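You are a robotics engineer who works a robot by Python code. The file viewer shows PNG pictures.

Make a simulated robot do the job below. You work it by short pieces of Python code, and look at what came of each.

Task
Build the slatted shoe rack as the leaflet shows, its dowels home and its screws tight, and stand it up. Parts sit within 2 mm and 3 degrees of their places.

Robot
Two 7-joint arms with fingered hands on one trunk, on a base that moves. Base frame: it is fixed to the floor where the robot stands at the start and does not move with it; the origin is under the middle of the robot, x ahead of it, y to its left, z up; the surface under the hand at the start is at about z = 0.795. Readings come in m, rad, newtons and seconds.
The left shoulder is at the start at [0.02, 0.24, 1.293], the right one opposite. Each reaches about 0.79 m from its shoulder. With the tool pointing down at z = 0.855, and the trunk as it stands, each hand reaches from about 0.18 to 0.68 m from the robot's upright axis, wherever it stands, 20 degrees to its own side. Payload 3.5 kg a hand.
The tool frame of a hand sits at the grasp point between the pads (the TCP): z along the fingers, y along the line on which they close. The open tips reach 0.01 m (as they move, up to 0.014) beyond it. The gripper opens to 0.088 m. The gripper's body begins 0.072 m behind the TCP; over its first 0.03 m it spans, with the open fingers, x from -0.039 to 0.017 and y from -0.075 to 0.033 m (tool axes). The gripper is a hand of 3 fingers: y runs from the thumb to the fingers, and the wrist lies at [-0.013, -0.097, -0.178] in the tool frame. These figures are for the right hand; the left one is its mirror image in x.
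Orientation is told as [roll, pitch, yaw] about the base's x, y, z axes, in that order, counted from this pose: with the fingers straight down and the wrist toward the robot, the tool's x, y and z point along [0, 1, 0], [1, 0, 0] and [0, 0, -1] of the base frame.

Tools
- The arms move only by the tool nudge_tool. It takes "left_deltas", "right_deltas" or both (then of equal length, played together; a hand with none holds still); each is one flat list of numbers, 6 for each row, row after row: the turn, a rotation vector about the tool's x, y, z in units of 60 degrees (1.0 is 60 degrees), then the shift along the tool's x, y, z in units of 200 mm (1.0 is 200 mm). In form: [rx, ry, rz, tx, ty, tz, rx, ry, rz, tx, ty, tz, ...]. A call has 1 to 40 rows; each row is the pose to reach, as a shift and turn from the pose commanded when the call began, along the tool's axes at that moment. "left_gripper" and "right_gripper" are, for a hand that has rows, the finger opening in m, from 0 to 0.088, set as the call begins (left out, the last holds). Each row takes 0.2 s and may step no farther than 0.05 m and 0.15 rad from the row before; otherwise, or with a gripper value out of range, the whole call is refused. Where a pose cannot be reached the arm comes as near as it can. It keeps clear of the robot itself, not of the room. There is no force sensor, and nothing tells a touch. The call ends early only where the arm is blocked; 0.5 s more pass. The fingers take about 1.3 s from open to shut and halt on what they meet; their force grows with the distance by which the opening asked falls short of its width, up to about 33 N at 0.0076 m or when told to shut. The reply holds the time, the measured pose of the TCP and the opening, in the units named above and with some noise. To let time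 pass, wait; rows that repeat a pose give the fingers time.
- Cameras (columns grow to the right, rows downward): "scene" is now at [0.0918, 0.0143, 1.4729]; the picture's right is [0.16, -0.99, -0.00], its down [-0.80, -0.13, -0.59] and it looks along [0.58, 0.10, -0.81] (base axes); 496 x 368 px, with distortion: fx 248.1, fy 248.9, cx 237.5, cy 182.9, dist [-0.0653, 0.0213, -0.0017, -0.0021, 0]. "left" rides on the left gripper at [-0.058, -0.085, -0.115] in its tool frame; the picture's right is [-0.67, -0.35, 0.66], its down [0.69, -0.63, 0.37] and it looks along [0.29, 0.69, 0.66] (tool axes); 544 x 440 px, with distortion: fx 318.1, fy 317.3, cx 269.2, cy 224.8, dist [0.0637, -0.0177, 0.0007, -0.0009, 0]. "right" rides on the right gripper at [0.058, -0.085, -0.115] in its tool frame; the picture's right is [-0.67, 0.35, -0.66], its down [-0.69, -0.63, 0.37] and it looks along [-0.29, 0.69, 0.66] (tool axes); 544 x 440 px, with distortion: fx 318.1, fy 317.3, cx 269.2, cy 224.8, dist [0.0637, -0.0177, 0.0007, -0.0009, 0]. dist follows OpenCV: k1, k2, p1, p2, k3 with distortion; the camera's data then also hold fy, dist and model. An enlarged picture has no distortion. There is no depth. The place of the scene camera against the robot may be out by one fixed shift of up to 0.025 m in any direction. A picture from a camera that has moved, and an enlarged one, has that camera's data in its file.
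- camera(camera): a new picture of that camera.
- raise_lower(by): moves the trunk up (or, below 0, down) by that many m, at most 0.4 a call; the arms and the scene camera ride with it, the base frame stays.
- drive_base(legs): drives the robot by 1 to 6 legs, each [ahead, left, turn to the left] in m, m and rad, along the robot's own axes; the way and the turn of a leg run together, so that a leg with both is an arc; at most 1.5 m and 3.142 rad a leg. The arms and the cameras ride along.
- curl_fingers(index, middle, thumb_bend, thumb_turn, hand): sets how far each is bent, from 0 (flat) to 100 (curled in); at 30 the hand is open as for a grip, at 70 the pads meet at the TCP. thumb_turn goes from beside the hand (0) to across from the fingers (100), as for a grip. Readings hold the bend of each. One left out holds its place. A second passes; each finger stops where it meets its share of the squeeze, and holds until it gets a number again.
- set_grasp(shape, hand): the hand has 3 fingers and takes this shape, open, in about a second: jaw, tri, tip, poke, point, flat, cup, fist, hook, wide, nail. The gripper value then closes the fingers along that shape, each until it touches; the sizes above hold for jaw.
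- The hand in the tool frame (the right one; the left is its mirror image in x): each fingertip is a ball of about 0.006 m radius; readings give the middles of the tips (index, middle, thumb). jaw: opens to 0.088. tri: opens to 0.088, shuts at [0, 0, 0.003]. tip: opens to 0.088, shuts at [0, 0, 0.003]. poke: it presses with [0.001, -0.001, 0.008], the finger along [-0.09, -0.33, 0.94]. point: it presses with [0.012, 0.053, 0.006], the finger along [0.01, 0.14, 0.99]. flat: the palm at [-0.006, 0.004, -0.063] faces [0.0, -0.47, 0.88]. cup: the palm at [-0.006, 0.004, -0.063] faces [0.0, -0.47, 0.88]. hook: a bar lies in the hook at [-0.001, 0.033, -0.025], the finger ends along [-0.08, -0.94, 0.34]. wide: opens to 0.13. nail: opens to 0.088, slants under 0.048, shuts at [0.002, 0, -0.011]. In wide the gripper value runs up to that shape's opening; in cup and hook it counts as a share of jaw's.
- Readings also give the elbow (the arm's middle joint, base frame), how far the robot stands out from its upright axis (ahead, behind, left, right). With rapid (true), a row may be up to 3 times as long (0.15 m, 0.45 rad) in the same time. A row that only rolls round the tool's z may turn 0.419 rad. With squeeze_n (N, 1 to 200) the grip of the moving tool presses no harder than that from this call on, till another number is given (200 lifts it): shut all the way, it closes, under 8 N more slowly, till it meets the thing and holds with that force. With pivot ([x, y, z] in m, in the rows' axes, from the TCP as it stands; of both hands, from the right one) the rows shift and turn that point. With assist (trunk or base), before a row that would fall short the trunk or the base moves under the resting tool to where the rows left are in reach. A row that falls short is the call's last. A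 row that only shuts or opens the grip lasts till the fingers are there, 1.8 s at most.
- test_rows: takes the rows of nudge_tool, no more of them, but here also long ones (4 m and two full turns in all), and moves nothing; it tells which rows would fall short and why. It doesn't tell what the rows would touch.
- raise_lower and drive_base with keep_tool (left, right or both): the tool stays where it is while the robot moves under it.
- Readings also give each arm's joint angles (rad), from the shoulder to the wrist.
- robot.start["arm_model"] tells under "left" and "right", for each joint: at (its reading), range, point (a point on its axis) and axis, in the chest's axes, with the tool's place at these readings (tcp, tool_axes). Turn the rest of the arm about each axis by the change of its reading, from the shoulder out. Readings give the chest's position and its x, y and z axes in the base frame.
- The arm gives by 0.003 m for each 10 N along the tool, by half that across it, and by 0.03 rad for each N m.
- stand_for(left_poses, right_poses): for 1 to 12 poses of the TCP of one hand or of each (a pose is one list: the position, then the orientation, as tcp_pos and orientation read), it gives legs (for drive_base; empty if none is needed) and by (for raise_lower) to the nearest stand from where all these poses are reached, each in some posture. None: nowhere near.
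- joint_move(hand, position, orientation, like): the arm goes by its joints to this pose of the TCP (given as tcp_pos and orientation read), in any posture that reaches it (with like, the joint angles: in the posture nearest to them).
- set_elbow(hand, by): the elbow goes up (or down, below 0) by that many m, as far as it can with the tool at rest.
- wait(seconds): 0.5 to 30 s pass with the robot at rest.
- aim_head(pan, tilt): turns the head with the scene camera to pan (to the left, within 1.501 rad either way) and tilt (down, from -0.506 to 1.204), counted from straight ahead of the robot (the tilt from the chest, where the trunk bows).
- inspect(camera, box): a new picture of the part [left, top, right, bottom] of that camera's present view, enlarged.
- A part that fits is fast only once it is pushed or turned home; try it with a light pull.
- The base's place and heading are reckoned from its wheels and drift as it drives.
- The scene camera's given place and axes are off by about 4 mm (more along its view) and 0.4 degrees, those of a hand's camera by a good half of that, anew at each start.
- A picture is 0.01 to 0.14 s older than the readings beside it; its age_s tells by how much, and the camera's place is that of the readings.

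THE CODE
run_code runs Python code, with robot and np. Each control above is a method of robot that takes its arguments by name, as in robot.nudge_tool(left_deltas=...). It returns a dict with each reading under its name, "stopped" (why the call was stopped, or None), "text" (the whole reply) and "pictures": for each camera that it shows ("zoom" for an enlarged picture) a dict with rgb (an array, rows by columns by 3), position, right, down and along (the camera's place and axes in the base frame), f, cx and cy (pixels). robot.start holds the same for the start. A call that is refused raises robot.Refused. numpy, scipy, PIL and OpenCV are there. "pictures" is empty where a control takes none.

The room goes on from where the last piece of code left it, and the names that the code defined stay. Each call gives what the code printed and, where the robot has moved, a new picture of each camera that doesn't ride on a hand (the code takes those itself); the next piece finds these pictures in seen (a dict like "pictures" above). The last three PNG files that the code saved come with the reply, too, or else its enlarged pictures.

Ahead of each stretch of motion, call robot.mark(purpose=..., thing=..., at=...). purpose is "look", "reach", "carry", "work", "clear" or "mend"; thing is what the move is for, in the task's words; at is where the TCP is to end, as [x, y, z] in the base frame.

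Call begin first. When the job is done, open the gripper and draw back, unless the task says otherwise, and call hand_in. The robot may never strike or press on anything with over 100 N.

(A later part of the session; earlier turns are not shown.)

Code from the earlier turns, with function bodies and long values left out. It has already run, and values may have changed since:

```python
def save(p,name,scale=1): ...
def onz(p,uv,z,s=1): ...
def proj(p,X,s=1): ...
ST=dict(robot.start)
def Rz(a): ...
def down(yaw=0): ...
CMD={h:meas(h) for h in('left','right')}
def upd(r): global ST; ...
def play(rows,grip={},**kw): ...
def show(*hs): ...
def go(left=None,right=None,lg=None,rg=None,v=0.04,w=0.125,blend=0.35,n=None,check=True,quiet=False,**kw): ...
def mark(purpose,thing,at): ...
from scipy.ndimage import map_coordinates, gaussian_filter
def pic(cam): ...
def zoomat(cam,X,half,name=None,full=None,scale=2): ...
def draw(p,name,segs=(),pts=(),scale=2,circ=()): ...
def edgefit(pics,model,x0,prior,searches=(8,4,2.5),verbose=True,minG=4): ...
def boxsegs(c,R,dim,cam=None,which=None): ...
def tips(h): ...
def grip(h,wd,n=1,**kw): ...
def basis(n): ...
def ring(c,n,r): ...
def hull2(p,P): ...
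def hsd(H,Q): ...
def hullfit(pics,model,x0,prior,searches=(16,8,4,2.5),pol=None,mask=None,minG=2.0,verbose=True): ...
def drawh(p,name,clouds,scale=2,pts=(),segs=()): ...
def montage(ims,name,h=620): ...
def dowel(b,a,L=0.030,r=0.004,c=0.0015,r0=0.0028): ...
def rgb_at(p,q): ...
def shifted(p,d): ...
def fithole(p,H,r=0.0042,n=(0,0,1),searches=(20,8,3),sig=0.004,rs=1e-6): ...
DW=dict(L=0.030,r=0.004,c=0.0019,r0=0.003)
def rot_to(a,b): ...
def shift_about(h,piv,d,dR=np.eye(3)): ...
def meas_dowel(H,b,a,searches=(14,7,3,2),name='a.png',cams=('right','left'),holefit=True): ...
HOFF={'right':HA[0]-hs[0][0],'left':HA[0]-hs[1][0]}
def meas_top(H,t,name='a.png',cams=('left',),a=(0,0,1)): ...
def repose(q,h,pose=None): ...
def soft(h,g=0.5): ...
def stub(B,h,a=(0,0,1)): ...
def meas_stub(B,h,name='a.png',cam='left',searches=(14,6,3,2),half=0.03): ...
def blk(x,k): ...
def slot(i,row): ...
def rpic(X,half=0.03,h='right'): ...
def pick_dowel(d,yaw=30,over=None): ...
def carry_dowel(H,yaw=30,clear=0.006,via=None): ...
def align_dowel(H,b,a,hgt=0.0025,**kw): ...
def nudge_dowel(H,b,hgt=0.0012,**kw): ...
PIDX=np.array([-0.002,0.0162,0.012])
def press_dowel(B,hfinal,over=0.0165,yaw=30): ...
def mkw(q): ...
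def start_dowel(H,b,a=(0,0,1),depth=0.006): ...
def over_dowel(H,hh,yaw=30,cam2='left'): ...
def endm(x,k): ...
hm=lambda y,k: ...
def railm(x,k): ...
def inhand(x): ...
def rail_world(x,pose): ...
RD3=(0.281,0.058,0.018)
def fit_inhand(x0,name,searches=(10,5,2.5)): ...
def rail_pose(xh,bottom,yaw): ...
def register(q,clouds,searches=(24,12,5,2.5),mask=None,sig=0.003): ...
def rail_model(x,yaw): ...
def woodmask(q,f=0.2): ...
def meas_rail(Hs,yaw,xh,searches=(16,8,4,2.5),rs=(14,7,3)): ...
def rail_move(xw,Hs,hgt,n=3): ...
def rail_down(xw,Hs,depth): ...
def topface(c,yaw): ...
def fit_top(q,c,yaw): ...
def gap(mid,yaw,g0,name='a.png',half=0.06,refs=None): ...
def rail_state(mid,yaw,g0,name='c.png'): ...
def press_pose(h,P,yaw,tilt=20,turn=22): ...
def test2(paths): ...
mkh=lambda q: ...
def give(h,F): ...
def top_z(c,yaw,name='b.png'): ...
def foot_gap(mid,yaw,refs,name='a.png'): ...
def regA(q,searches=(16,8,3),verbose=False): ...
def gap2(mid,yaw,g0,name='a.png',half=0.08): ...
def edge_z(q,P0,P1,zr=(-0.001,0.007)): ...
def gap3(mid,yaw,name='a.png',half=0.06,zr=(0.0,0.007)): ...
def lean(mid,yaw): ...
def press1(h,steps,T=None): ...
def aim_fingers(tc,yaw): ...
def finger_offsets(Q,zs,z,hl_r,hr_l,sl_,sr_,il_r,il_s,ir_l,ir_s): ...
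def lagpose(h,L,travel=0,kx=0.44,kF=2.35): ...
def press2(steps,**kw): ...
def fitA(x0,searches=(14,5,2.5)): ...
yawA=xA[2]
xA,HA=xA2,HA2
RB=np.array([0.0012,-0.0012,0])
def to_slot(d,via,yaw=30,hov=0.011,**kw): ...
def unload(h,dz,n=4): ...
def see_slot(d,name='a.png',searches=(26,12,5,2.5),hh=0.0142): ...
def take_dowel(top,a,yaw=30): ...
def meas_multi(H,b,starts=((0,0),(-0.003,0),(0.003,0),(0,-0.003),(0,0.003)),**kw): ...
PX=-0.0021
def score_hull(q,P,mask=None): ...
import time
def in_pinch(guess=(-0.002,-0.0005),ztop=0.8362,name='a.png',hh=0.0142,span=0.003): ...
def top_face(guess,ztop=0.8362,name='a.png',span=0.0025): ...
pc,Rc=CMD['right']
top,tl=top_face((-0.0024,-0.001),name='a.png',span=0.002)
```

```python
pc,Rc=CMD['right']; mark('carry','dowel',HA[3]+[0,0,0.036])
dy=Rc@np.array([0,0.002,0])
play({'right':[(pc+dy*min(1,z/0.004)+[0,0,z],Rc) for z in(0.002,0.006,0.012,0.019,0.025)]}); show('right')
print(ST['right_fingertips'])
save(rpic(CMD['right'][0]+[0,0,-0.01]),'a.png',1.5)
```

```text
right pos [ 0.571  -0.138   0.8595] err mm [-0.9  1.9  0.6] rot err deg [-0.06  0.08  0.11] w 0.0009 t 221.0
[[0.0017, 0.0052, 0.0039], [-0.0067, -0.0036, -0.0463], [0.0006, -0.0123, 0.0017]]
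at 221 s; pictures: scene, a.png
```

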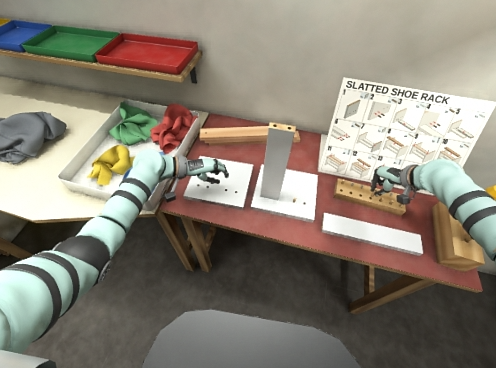

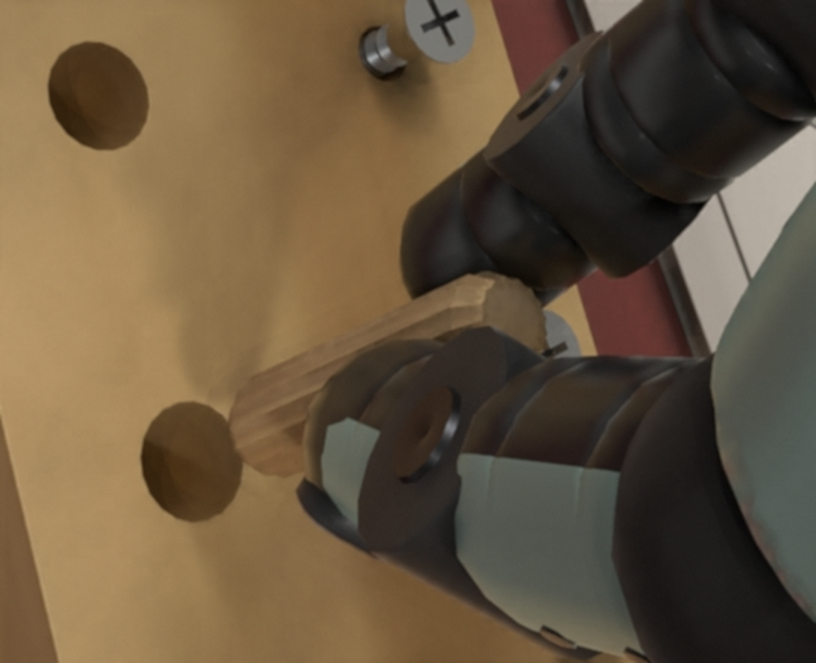

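```python
pc,Rc=CMD['right']; R=down(20); H=HA[3]; tgt=H+RB+[0,0,0.0278+0.008]-R@np.array([0,-0.003,0])
mark('carry','dowel',tgt)
go(right=[(pc+[0,0.01,0.025],Rc),(tgt+[0,-0.02,0.03],R),(tgt,R)],blend=0.45); soft('right',0.3)
b,a=meas_dowel(H,H+[0,0,0.008],[0,0,1],searches=(22,12,6,3,2))
```

```text
right pos [0.5229 0.0597 0.8477] err mm [-2.2  0.8  0.4] rot err deg [0.03 0.07 0.05] w 0.0 t 223.5
  inliers [[(31, 31)]]
  hole shift right [ 2.2944 -0.2942]
  inliers [[(28, 28)]]
  hole shift left [ 0.4939 -2.0126]
  inliers [[(60, 76)], [(62, 86)]]
tip - hole mm [-3.55 -0.8   7.37] tilt deg [ 7.2 -0.5]
at 224 s; pictures: scene, a.png
```

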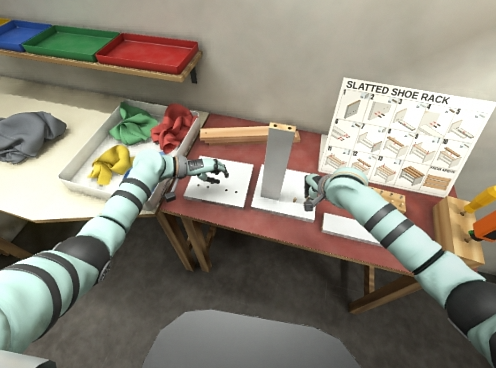

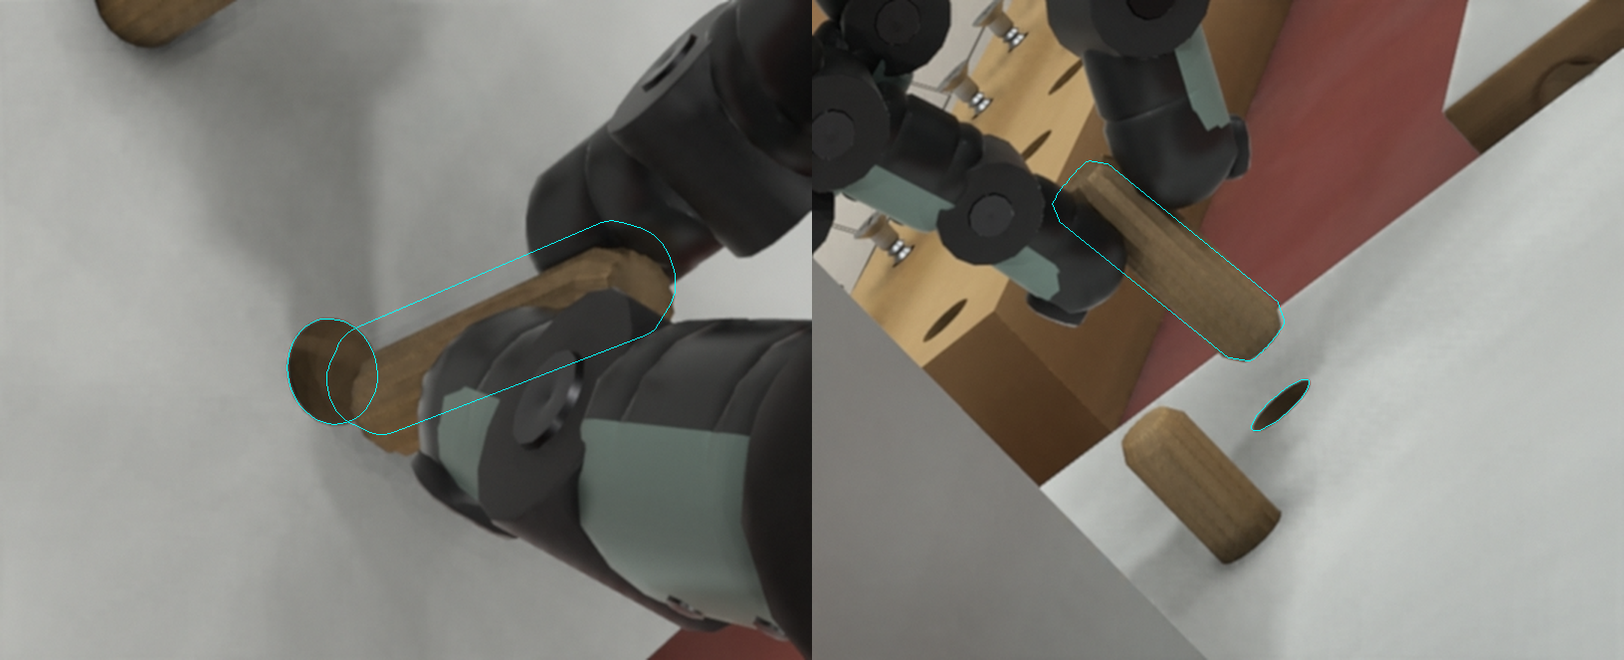

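```python
def meas_dowel2(H,b,a=(0,0,1),span=0.003,name='a.png',cams=('right','left'),holefit=True,searches=(10,5,2.5)):
    ZZ=[]
    for c in cams:
        p=zoomat(c,H+[0,0,0.012],0.03); q=shifted(p,HOFF.get(c,np.zeros(3)))
        if holefit:
            def mk(k,u,nn,q=q):
                i=rgb_at(q,u-3.5*nn);o=rgb_at(q,u+3.5*nn); return i.mean()<0.55*o.mean() and i.mean()<75 and hsd(hull2(q,dowel(b,a,**DW)),u[None])[0]>3
            try:
                m=lambda x,k:[ring(H+[x[0],x[1],0],[0,0,1],0.00405)]
                x=hullfit([q],m,[0,0],[.002,.002],searches=(22,8,2.5),pol=[.58,.58,.58],mask=mk); print('  hole shift',c,x*1000)
                HOFF[c]=HOFF.get(c,np.zeros(3))-np.r_[x,0]; q=shifted(p,HOFF[c])
            except Exception as e: print('no hole',e)
        ZZ.append(q)
    m=lambda x,k:[dowel(x[:3],[x[3],x[4],1],**DW)]
    def mk(k,u,n):
        q=ZZ[k]; i=rgb_at(q,u-2.5*n); return i[0]-i[2]>0.25*i[0] and abs(hsd(hull2(q,ring(H,[0,0,1],0.00405)),u[None])[0])>2.5
    best=[]
    S=[(0,0)]+([(span,0),(-span,0),(0,span),(0,-span),(-span,-span)] if span else [])
    for sx,sy in S:
        try: x=hullfit(ZZ,m,np.r_[b+[sx,sy,0],np.array(a[:2])/a[2]-np.array([sx,sy])/0.03],[.002,.002,.002,.1,.1],searches=searches,mask=mk,verbose=False)
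        except Exception as e: continue
        best.append(([score_hull(q,m(x,k)[0],lambda u,n,k=k:mk(k,u,n)) for k,q in enumerate(ZZ)],x))
    s,x=max(best,key=lambda b:sum(b[0]))
    print('score',np.round(s),'tip - hole mm',np.round((x[:3]-H)*1000,2),'tilt deg',np.round(np.degrees(x[3:]),1))
    montage([drawh(q,None,m(x,0)+[ring(H,[0,0,1],0.00405)],scale=1.5) for q in ZZ],name,h=660)
    return x[:3],np.r_[x[3:],1]
b,a=meas_dowel2(H,H+[-0.0025,-0.003,0.0073],[0.1,0,1],span=0.002)
```

```text
inliers [[(38, 38)]]
  hole shift right [0.0067 0.002 ]
  inliers [[(28, 28)]]
  hole shift left [0.0041 0.0043]
score [69. 58.] tip - hole mm [-2.33 -3.29  6.91] tilt deg [2.4 2.2]
at 224 s; pictures: a.png
```

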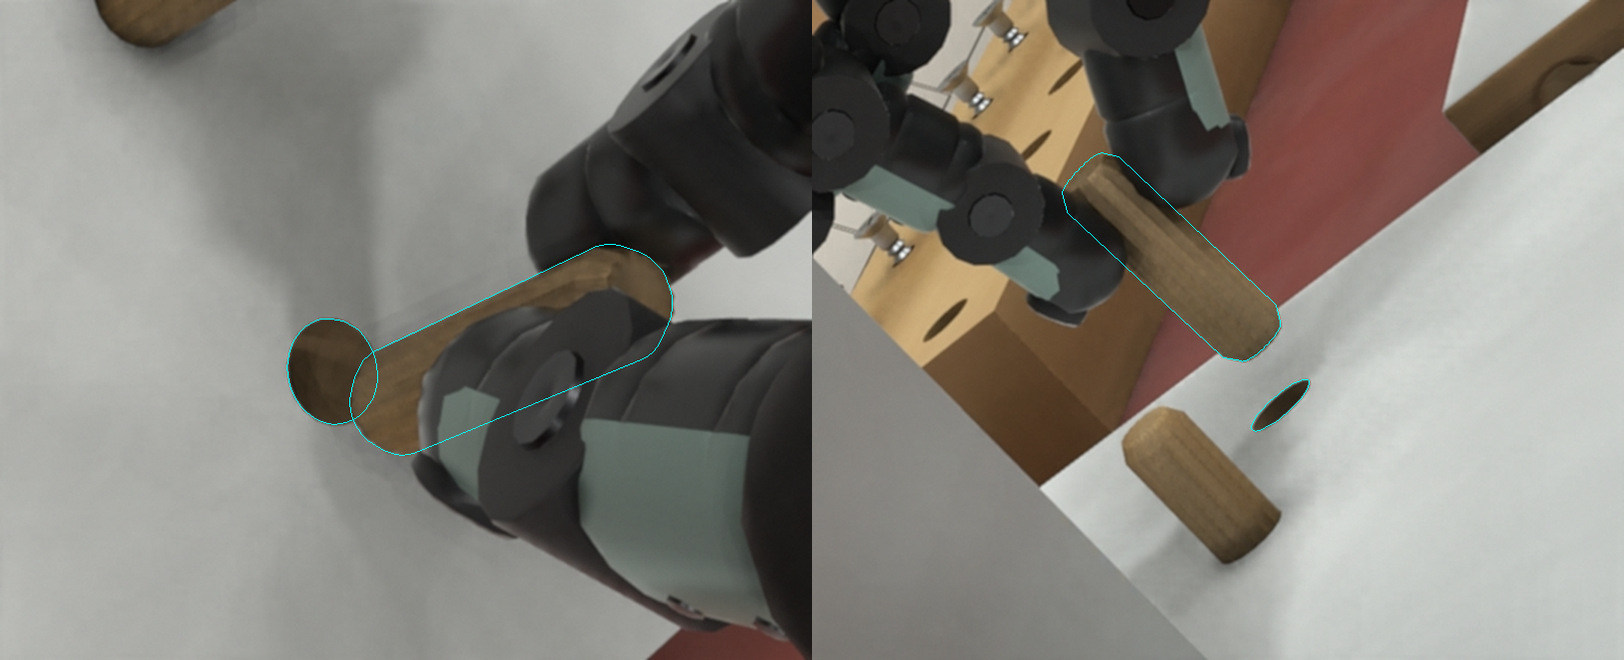

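```python
def align2(H,b,a,hgt=0.0025,**kw):
    nb=H+[0,0,hgt]
    go(right=[shift_about('right',b,nb-b,rot_to(a,[0,0,1]))],n=3,quiet=True)
    return meas_dowel2(H,nb,[0,0,1],span=0,**kw)
b,a=align2(H,b,a)
if np.linalg.norm((b-H)[:2])<0.0009 and np.linalg.norm(a[:2])<0.03:
    start_dowel(H,b,a,depth=0.006); B,hh=meas_stub(H,0.0268,name='b.png')
```

```text
inliers [[(34, 34)]]
  hole shift right [-1.4616  0.4565]
  inliers [[(23, 23)]]
  hole shift left [ 0.1017 -0.2473]
score [70. 58.] tip - hole mm [1.3  0.   2.91] tilt deg [-0.6  0.4]
at 224 s; pictures: scene, a.png
```

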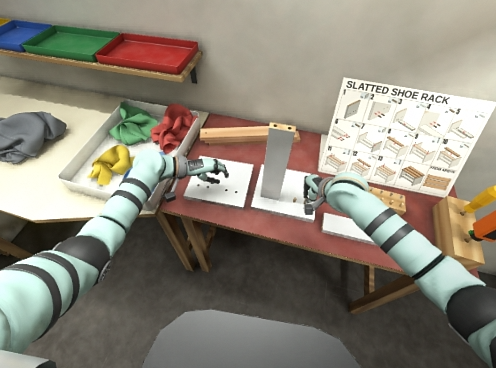

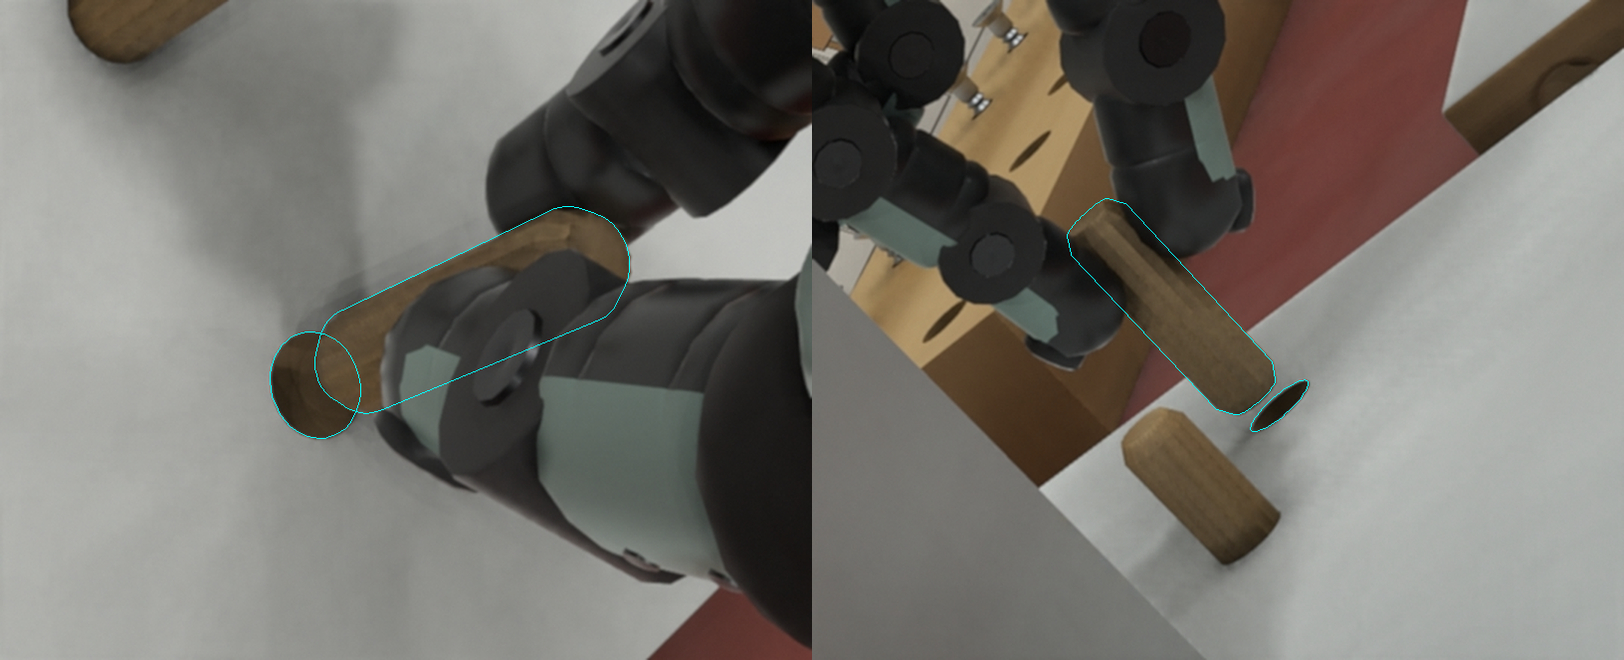

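```python
start_dowel(H,b,a,depth=0.006); B,hh=meas_stub(H,0.0268,name='b.png')
```

```text
right pos [0.5244 0.0617 0.8357] err mm [-0.1  0.6  1.3] rot err deg [0.02 0.   0.1 ] w 0.0 t 226.0
  inliers [[(66, 67)]]
base [0.521  0.0591 0.8115] stands out mm 26.81
at 226 s; pictures: scene, b.png
```

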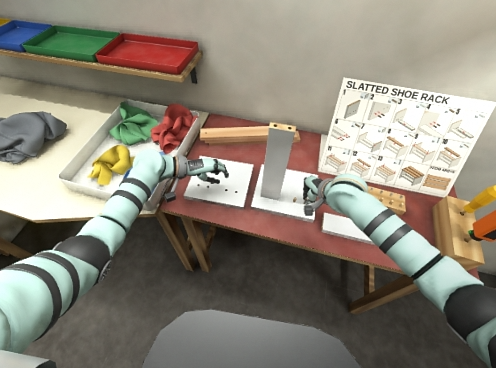

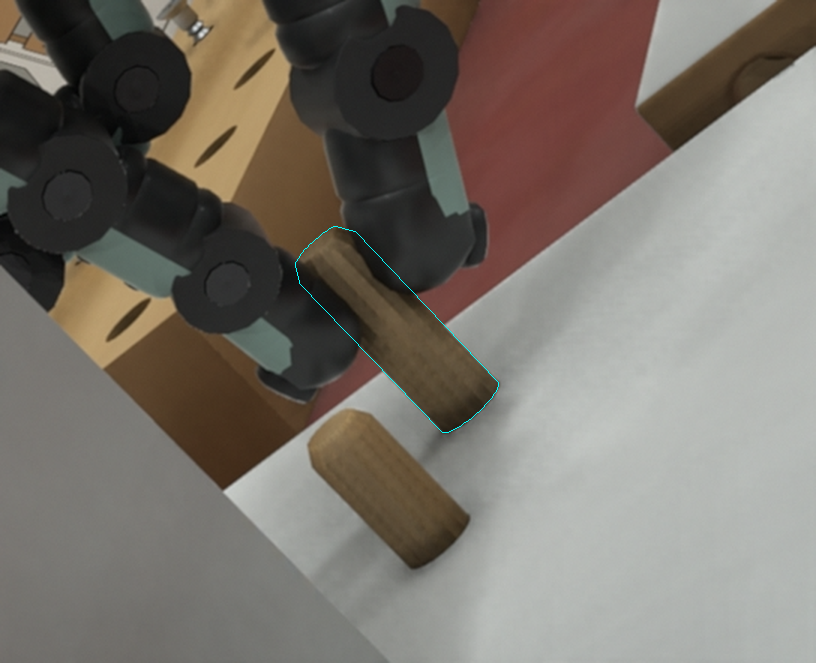

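```python
def over2(H,hh,yaw=30,cam2='left',inh=(-0.0018,-0.002),R=None):
    pc,Rc=CMD['right']; R=down(yaw) if R is None else R; top=pc+Rc@np.array([inh[0],inh[1],-0.0062]); top[2]=H[2]+hh
    tg=top-R@PIDX+[0,0,0.003]; mark('reach','dowel',tg)
    grip('right',0.02,n=1,squeeze_n=30)
    go(right=[(np.r_[pc[:2],tg[2]+0.004],R),(tg,R)],v=0.012,blend=0.3); soft('right',0.3)
    q=rpic(H+[0,0,0.014]); B=np.r_[top[:2],H[2]]
    m=lambda x,k:[stub(B+[x[0],x[1],0],x[2])]
    x=hullfit([q],m,[0,0,hh],[.002,.002,.0005],searches=(24,12,6,3),mask=mkw(q))
    Bn=B+[x[0],x[1],0]; pc,Rc=CMD['right']; print('dowel in tool',Rc.T@(Bn+[0,0,x[2]]-pc),'h',x[2])
    ql=zoomat(cam2,H+[0,0,0.018],0.03)
    montage([drawh(q,None,m(x,0),scale=1.5),draw(ql,None,scale=1.5)],'a.png',h=660)
    return Bn
B=over2(H,hh,yaw=20,inh=(-0.0018,-0.0035))
```

```text
right pos [0.5239 0.0608 0.8335] err mm [-0.6 -0.3 -0.9] rot err deg [-0.02 -0.07  0.04] w 0.0208 t 227.2
[[-0.0002, 0.0157, 0.003], [-0.0072, -0.0032, -0.0426], [0.0002, -0.0186, 0.0024]] [60.0, 95.0, 60.0, 100.0]
right pos [0.5054 0.0554 0.8545] err mm [-0.3  1.1  1.2] rot err deg [ 0.13 -0.01  0.11] w 0.0202 t 228.9
  inliers [[(108, 112)]]
dowel in tool [-0.003   0.0175  0.0149] h 0.02729117263689459
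at 229 s; pictures: scene, a.png
```

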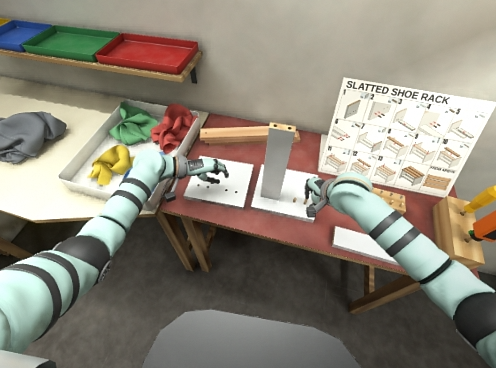

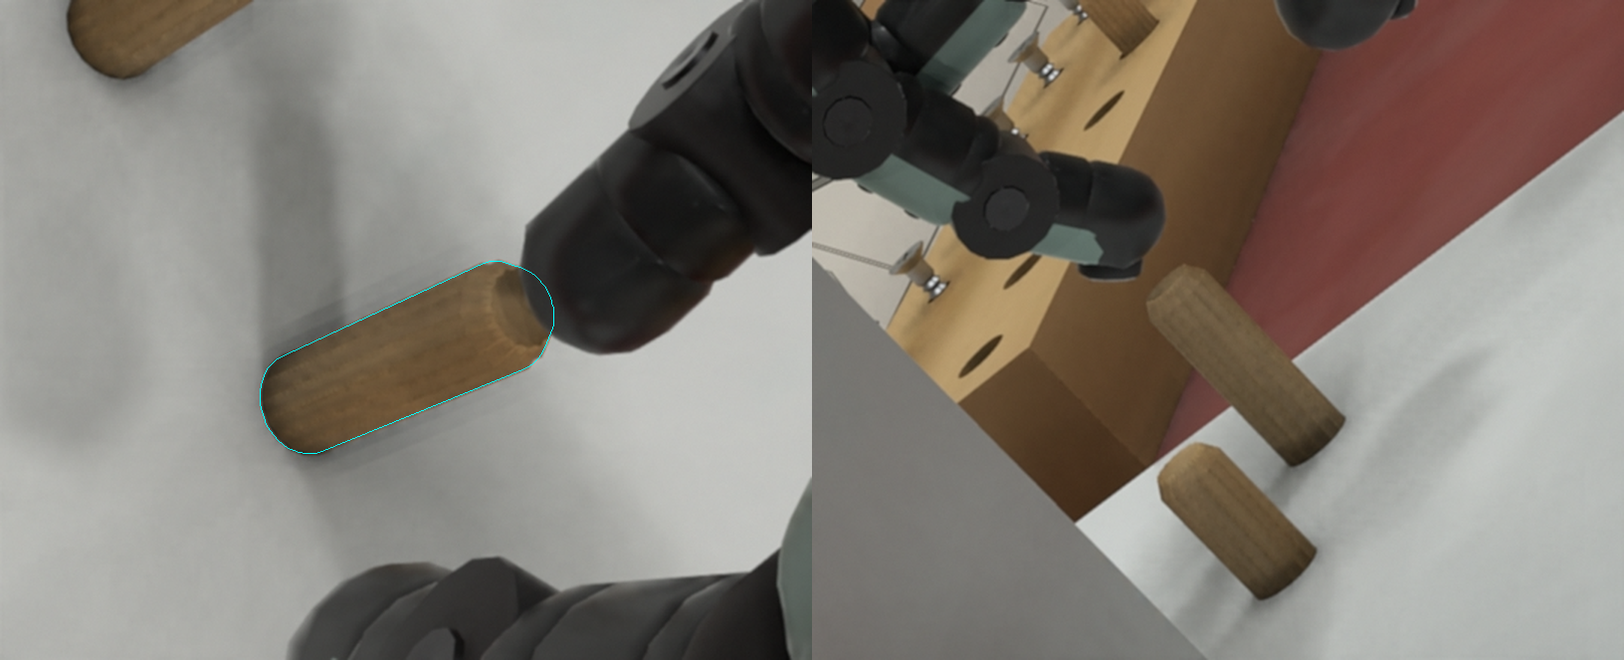

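```python
save(pic('scene'),'a.png',2); save(pic('left'),'b.png',1.5); zoomat('scene',[0.45,-0.12,0.8],0.22,'c.png'); print(ST['text'])
```

```text
clock: 228.9
left_tcp_pos: [0.5305, 0.3156, 0.8731]
left_orientation: [0.0, -0.561, -1.124]
left_grip_width: 0.0197
left_shape: tip
left_bend: [61.0, 93.0, 61.0, 100.0]
left_fingertips: [[0.0003, 0.0149, 0.0034], [0.0073, -0.0025, -0.0398], [-0.0006, -0.017, 0.0016]]
left_joint angles: [0.483, 0.304, -0.096, 0.958, 1.944, -1.25, -1.222]
left_elbow: [0.1875, 0.4799, 1.0494]
right_tcp_pos: [0.5054, 0.0554, 0.8545]
right_orientation: [0.002, -0.001, 0.351]
right_grip_width: 0.0202
right_shape: tip
right_bend: [60.0, 93.0, 61.0, 100.0]
right_fingertips: [[-0.0002, 0.0157, 0.003], [-0.0076, -0.0031, -0.04], [0.0004, -0.0171, 0.0036]]
right_joint angles: [0.532, 0.449, -0.737, 1.463, 0.689, -1.124, 0.789]
right_elbow: [0.1949, -0.17, 1.0619]
right joints allow a turn about the tool's z of: [1.571, -1.571]
trunk travel left (down, up): [-0.367, 0.088]
robot x, y, heading: [0.0003, 0.1664, 0.005]
stands out: [0.555, 0.23, 0.375, 0.415]
chest position: [-0.0201, 0.1659, 1.2921]
chest axes: [[0.9997, 0.003, -0.0242], [-0.003, 1.0, -0.0002], [0.0242, 0.0003, 0.9997]]
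head pan, tilt: [0.161, 0.918]
at 229 s; pictures: a.png, b.png, c.png
```

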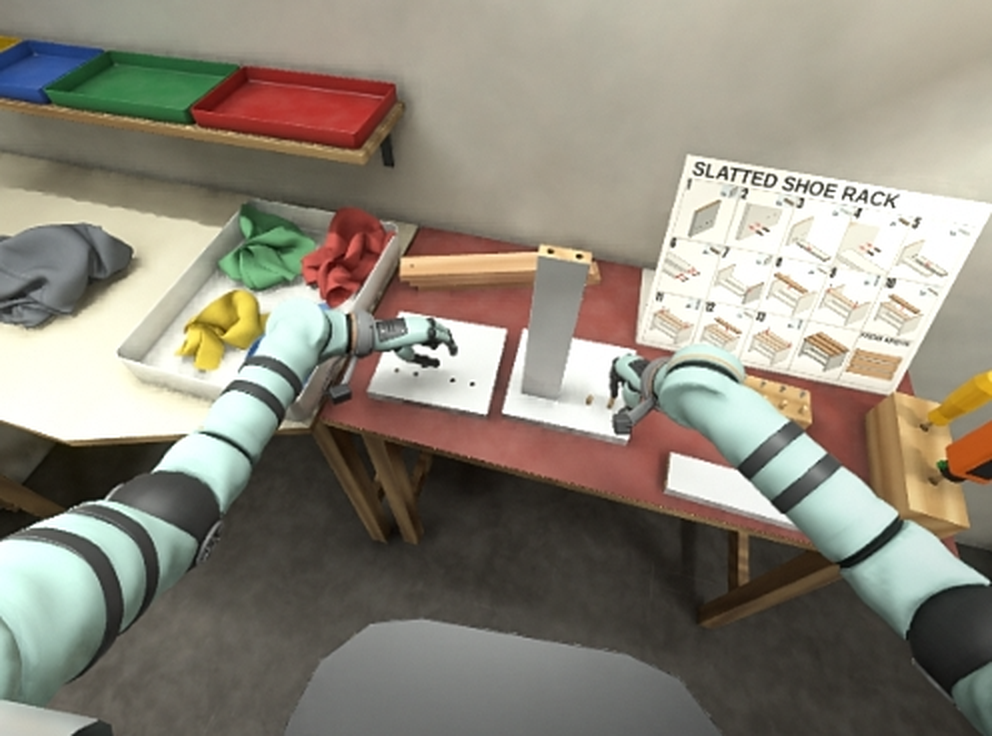

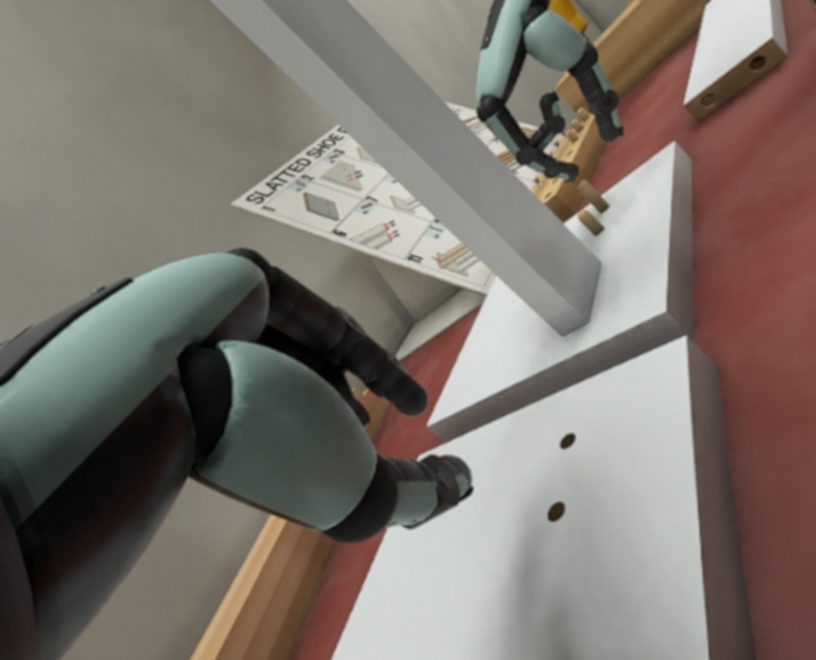

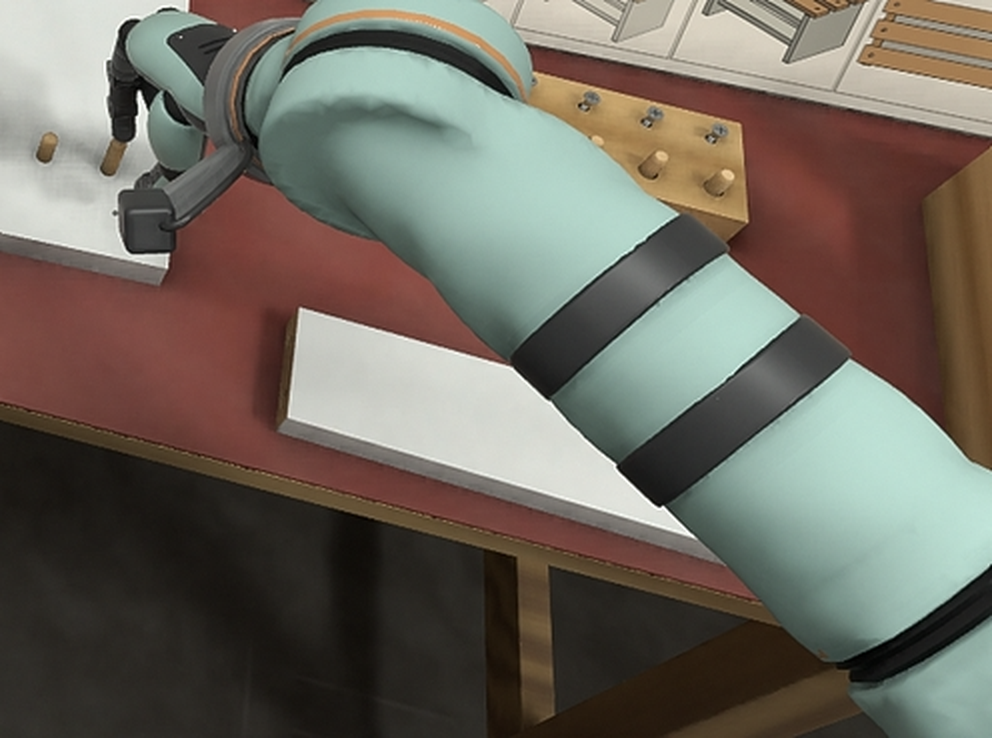

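```python
qs=zoomat('scene',[0.42,-0.06,0.8],0.08); ql=shifted(zoomat('left',[0.42,-0.03,0.8],0.07),HOFF['left'])
save(qs,'a.png',2); save(ql,'b.png',2)
time.sleep(1.0)
ql2=shifted(zoomat('left',[0.42,-0.03,0.8],0.07),HOFF['left']); print(np.abs(ql2['rgb'].astype(int)-ql['rgb']).mean())
```

```text
1.108767800106468
at 229 s; pictures: a.png, b.png
```

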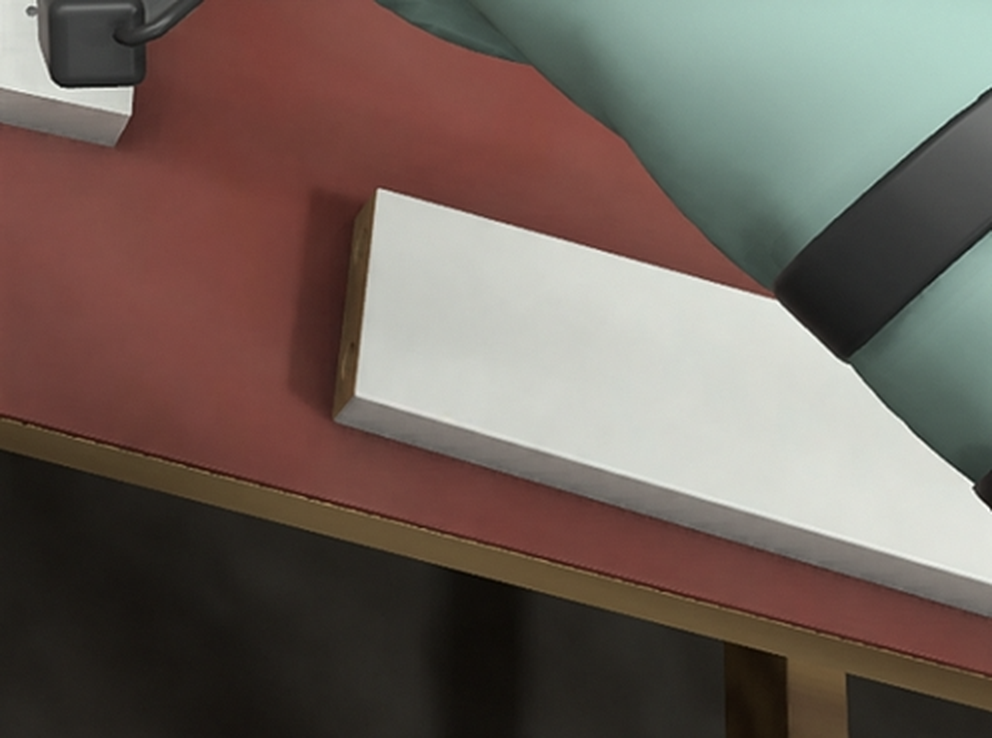

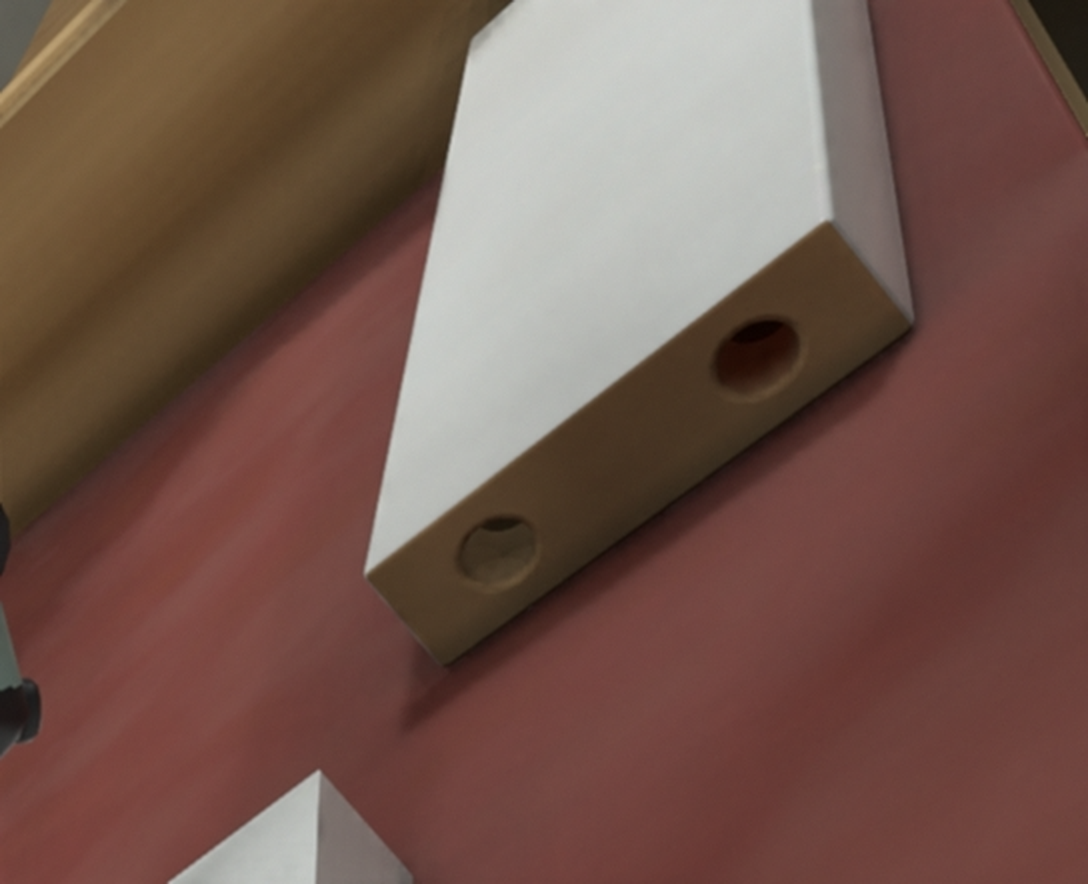

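```python
press_dowel(B,0.018,over=0.0165)
B4,h4=meas_stub(HA[3],0.018)
```

```text
right pos [0.5097 0.0562 0.8408] err mm [ 2.5  2.1 15.8] rot err deg [ 0.65 -1.39 -0.04] w 0.0213 t 231.5
  inliers [[(71, 72)]]
base [0.5225 0.06   0.8115] stands out mm 18.1
at 232 s; pictures: scene, a.png
```

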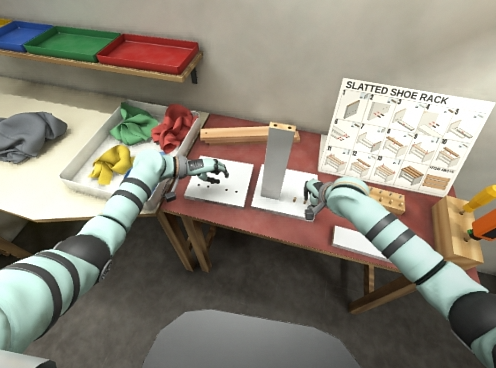

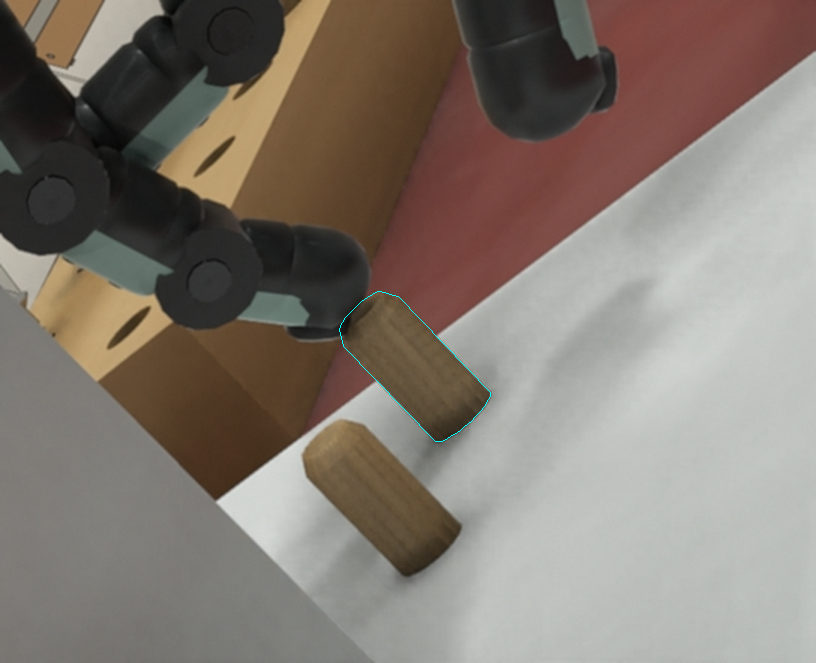

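```python
pc,Rc=CMD['right']; mark('clear','dowel',pc+[0,0,0.06])
rows=[(pc+[0,0,z],Rc) for z in(0.005,0.011,0.018,0.028)]+[(pc+[-0.004,-0.004,0.045],Rc),(pc+[-0.012,-0.012,0.06],Rc),(pc+[-0.02,-0.02,0.067],Rc)]
play({'right':rows}); show('right')
r=upd(robot.set_grasp(shape='jaw',hand='right')); soft('right',0.3)
qs=zoomat('scene',[0.42,-0.12,0.8],0.17); ql=shifted(zoomat('left',[0.42,-0.05,0.8],0.09),HOFF['left'])
c0=onz(qs,[0,0],0.8115)
def r2m(x,k):
    R=Rz(x[2])@np.array([[0,1,0],[1,0,0],[0,0,-1.]]); return boxsegs(np.r_[x[:2],0.8025],R,RD3,cam=[qs,ql][k]['position'])
x0=[0.414,-0.172,-9]
montage([draw(qs,None,r2m(x0,0),scale=1.5),draw(ql,None,r2m(x0,1),scale=1.5)],'a.png')
xr=edgefit([qs],r2m,x0,[.01,.01,3],searches=(20,8,3)); print(xr)
montage([draw(qs,None,r2m(xr,0),scale=1.5),draw(ql,None,r2m(xr,1),scale=1.5)],'b.png')
B4,h4=meas_stub(HA[3],0.018,name=None)
```

```text
right pos [0.4877 0.0349 0.8921] err mm [0.5 0.8 0.1] rot err deg [ 0.05 -0.08  0.13] w 0.0205 t 233.6
0/0:n22 +0.4 0/1:n23 -0.6 0/2:n17 -0.1 0/4:n24 +0.2 0/5:n24 -0.1 0/7:n24 +0.1 0/8:n24 +1.9
[ 0.4076 -0.1662 -8.9731]
  inliers [[(74, 74)]]
base [0.5226 0.0595 0.8115] stands out mm 18.05
at 235 s; pictures: scene, a.png, b.png
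```

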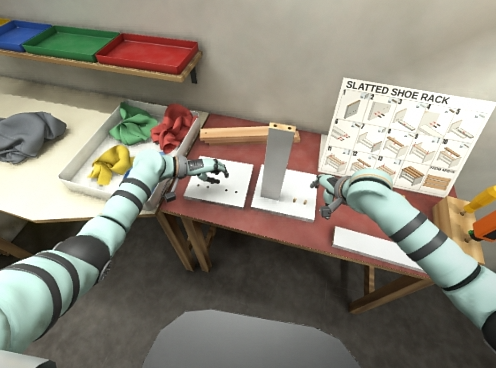

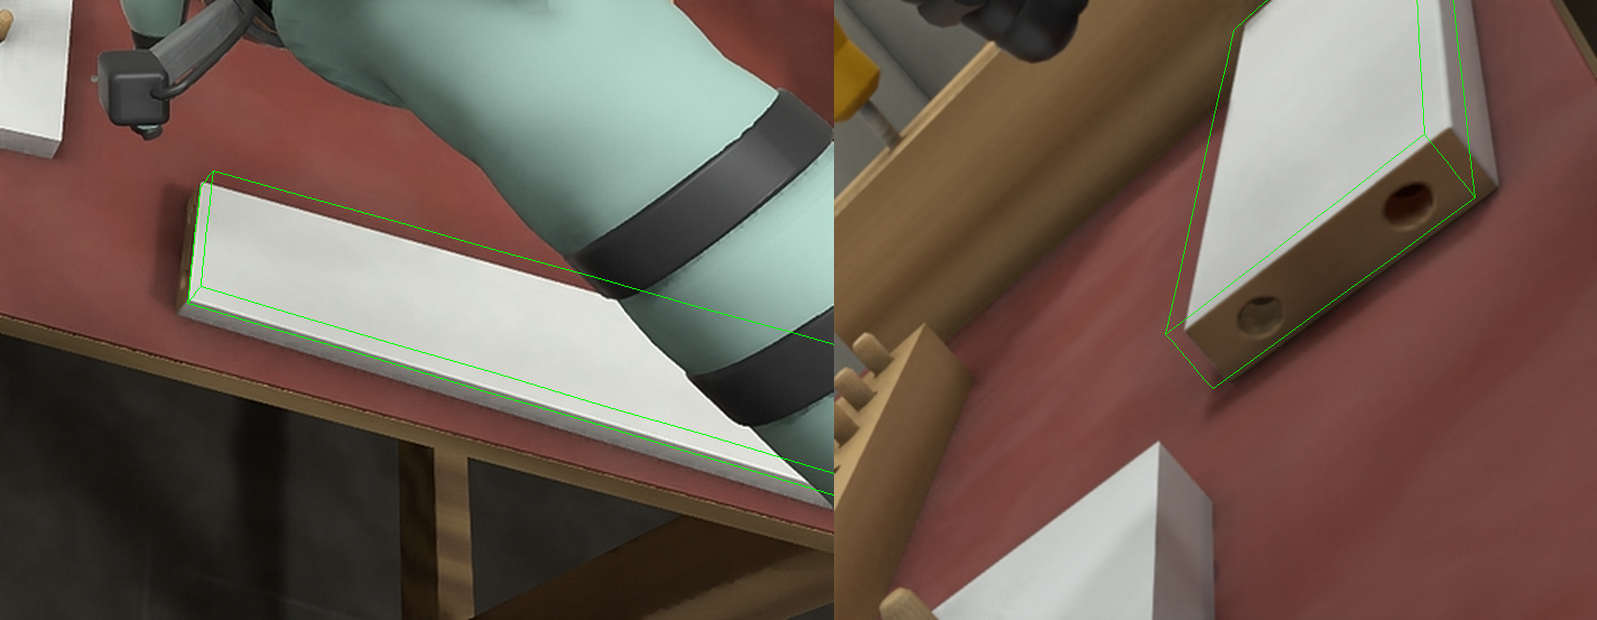

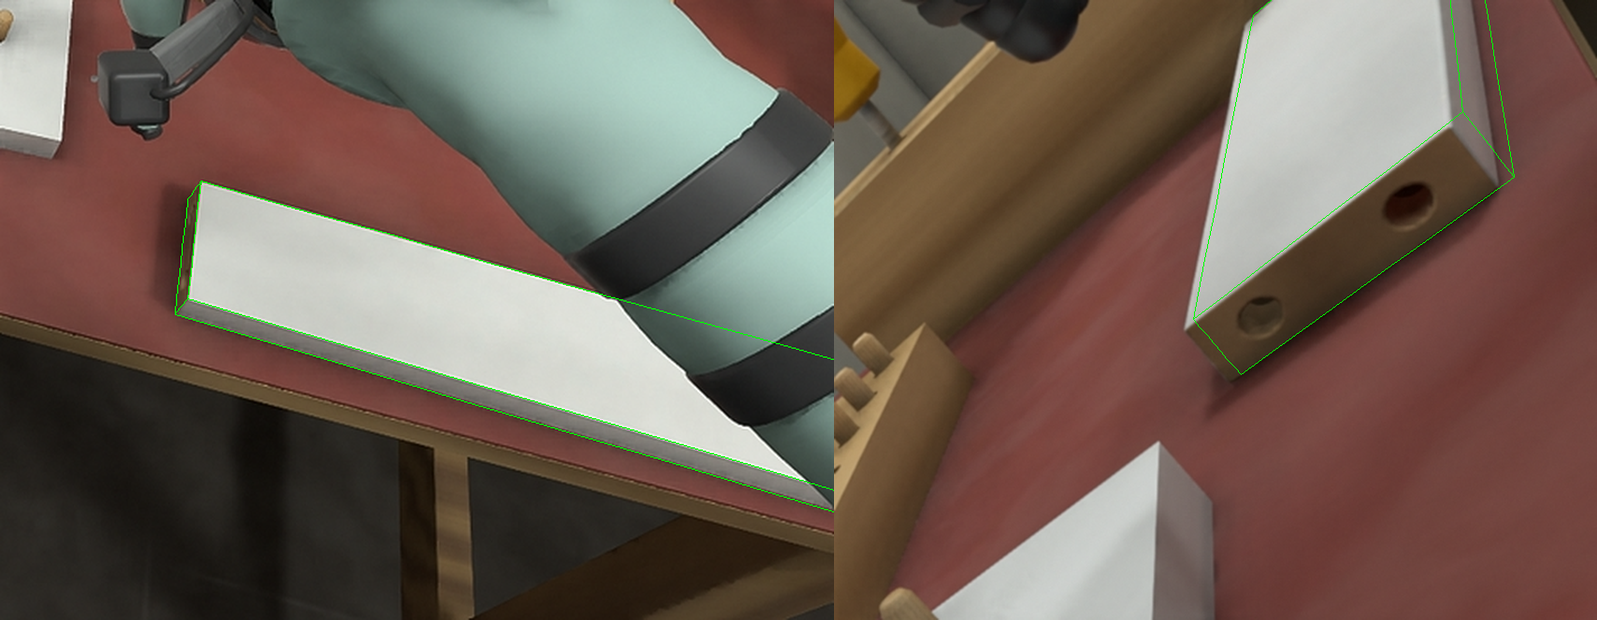

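```python
yr=xr[2]; cr=np.r_[xr[:2],0.8025]+[0.0008,0,0]; Rg=down(yr)
g=cr+Rg@np.array([0.0255,0,-0.005])
mark('reach','rail',g)
pc,Rc=CMD['right']
go(right=[(g+[0.01,0.02,0.08],Rg),(g+[0,0,0.03],Rg)],rg=0.078,blend=0.45); soft('right',0.4)
xh_h=fit_inhand([-0.0255,0,0.035,0,0,0],'a.png')
```

```text
right pos [ 0.4139 -0.1423  0.8376] err mm [ 1.5 -1.3  0.1] rot err deg [0.12 0.04 0.21] w 0.0787 t 237.2
0/0:n16 -0.0 0/1:n15 -0.0 0/2:n19 +0.0 0/3:n6 -0.0 0/4:n14 +0.0
[-22.5   0.4  33.5] [-1.58 -0.58  0.39]
at 237 s; pictures: scene, a.png
```

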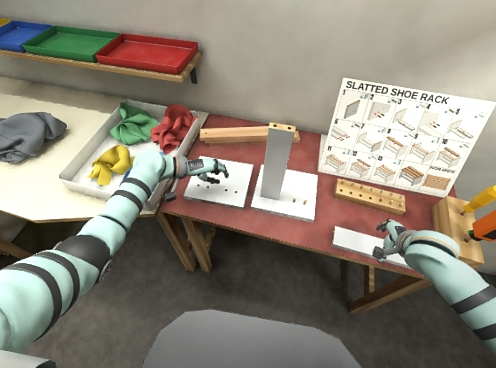

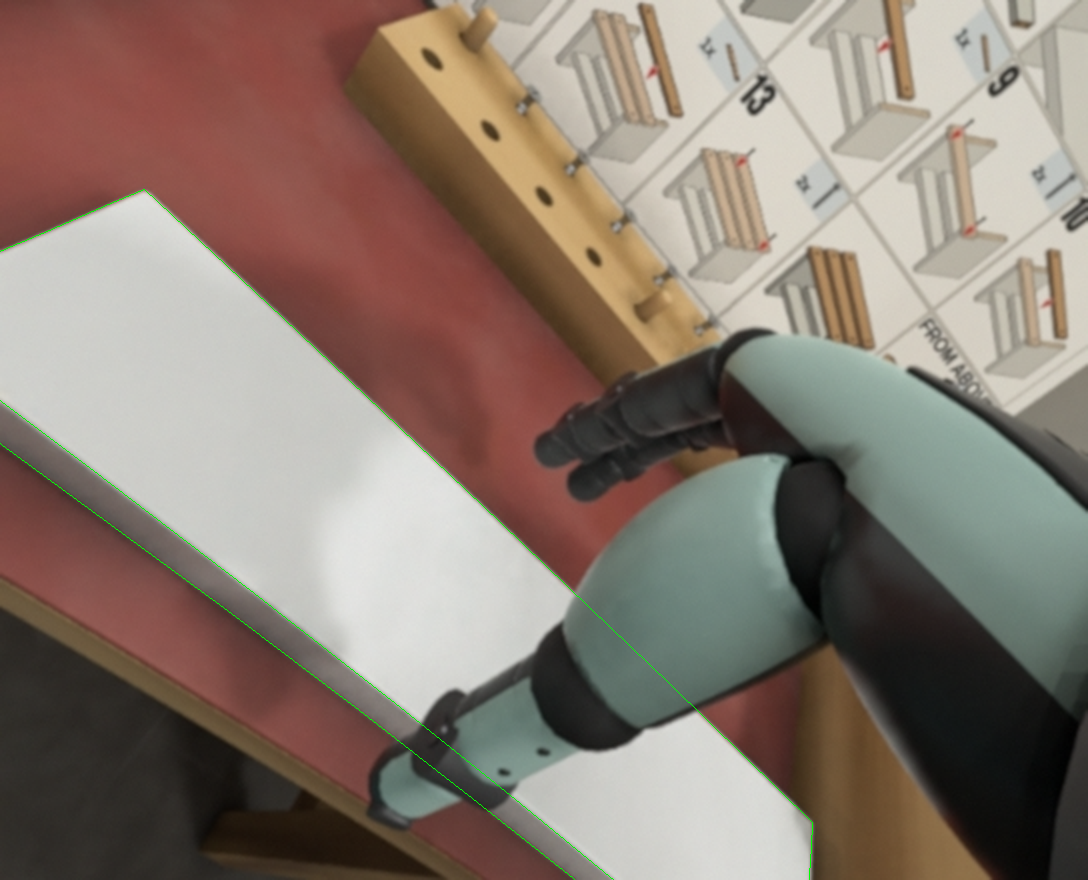

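```python
pc,Rc=CMD['right']
go(right=[(pc+Rc@np.array([0.002,0.0008,0.0295]),Rc)],v=0.015,quiet=True)
grip('right',0.0,n=2,squeeze_n=33)
xh=fit_inhand([-0.0245,0,0.005,0,0,0],'a.png')
mid2=(HA[2]+HA[3])/2
# check the carry path
pt,Rt=rail_pose(xh,mid2+[0,0,0.0181+0.012],yawA); print(pt,Rt)
print(ST['right_joint angles'])
```

```text
right pos [ 0.4137 -0.1389  0.8072] err mm [-0.4  0.8 -0.8] rot err deg [0.09 0.14 0.12] w 0.0445 t 240.3
[[0.005, 0.0306, 0.0044], [-0.0083, 0.032, 0.003], [0.0, -0.0309, 0.0031]] [47.0, 47.0, 51.0, 99.0]
0/0:n13 +0.0 0/1:n13 -0.3 0/2:n18 +0.0 0/3:n4 -0.1 0/4:n16 -0.0
[-25.1  -0.5   4.7] [-1.78 -0.6   0.3 ]
[0.5174 0.0759 0.957 ] [[-0.0109  0.1109  0.9938]
 [-0.0043  0.9938 -0.1109]
 [-0.9999 -0.0055 -0.0103]]
[0.086, 0.709, -0.515, 1.709, 0.464, -1.093, 1.157]
at 240 s; pictures: scene, a.png
```

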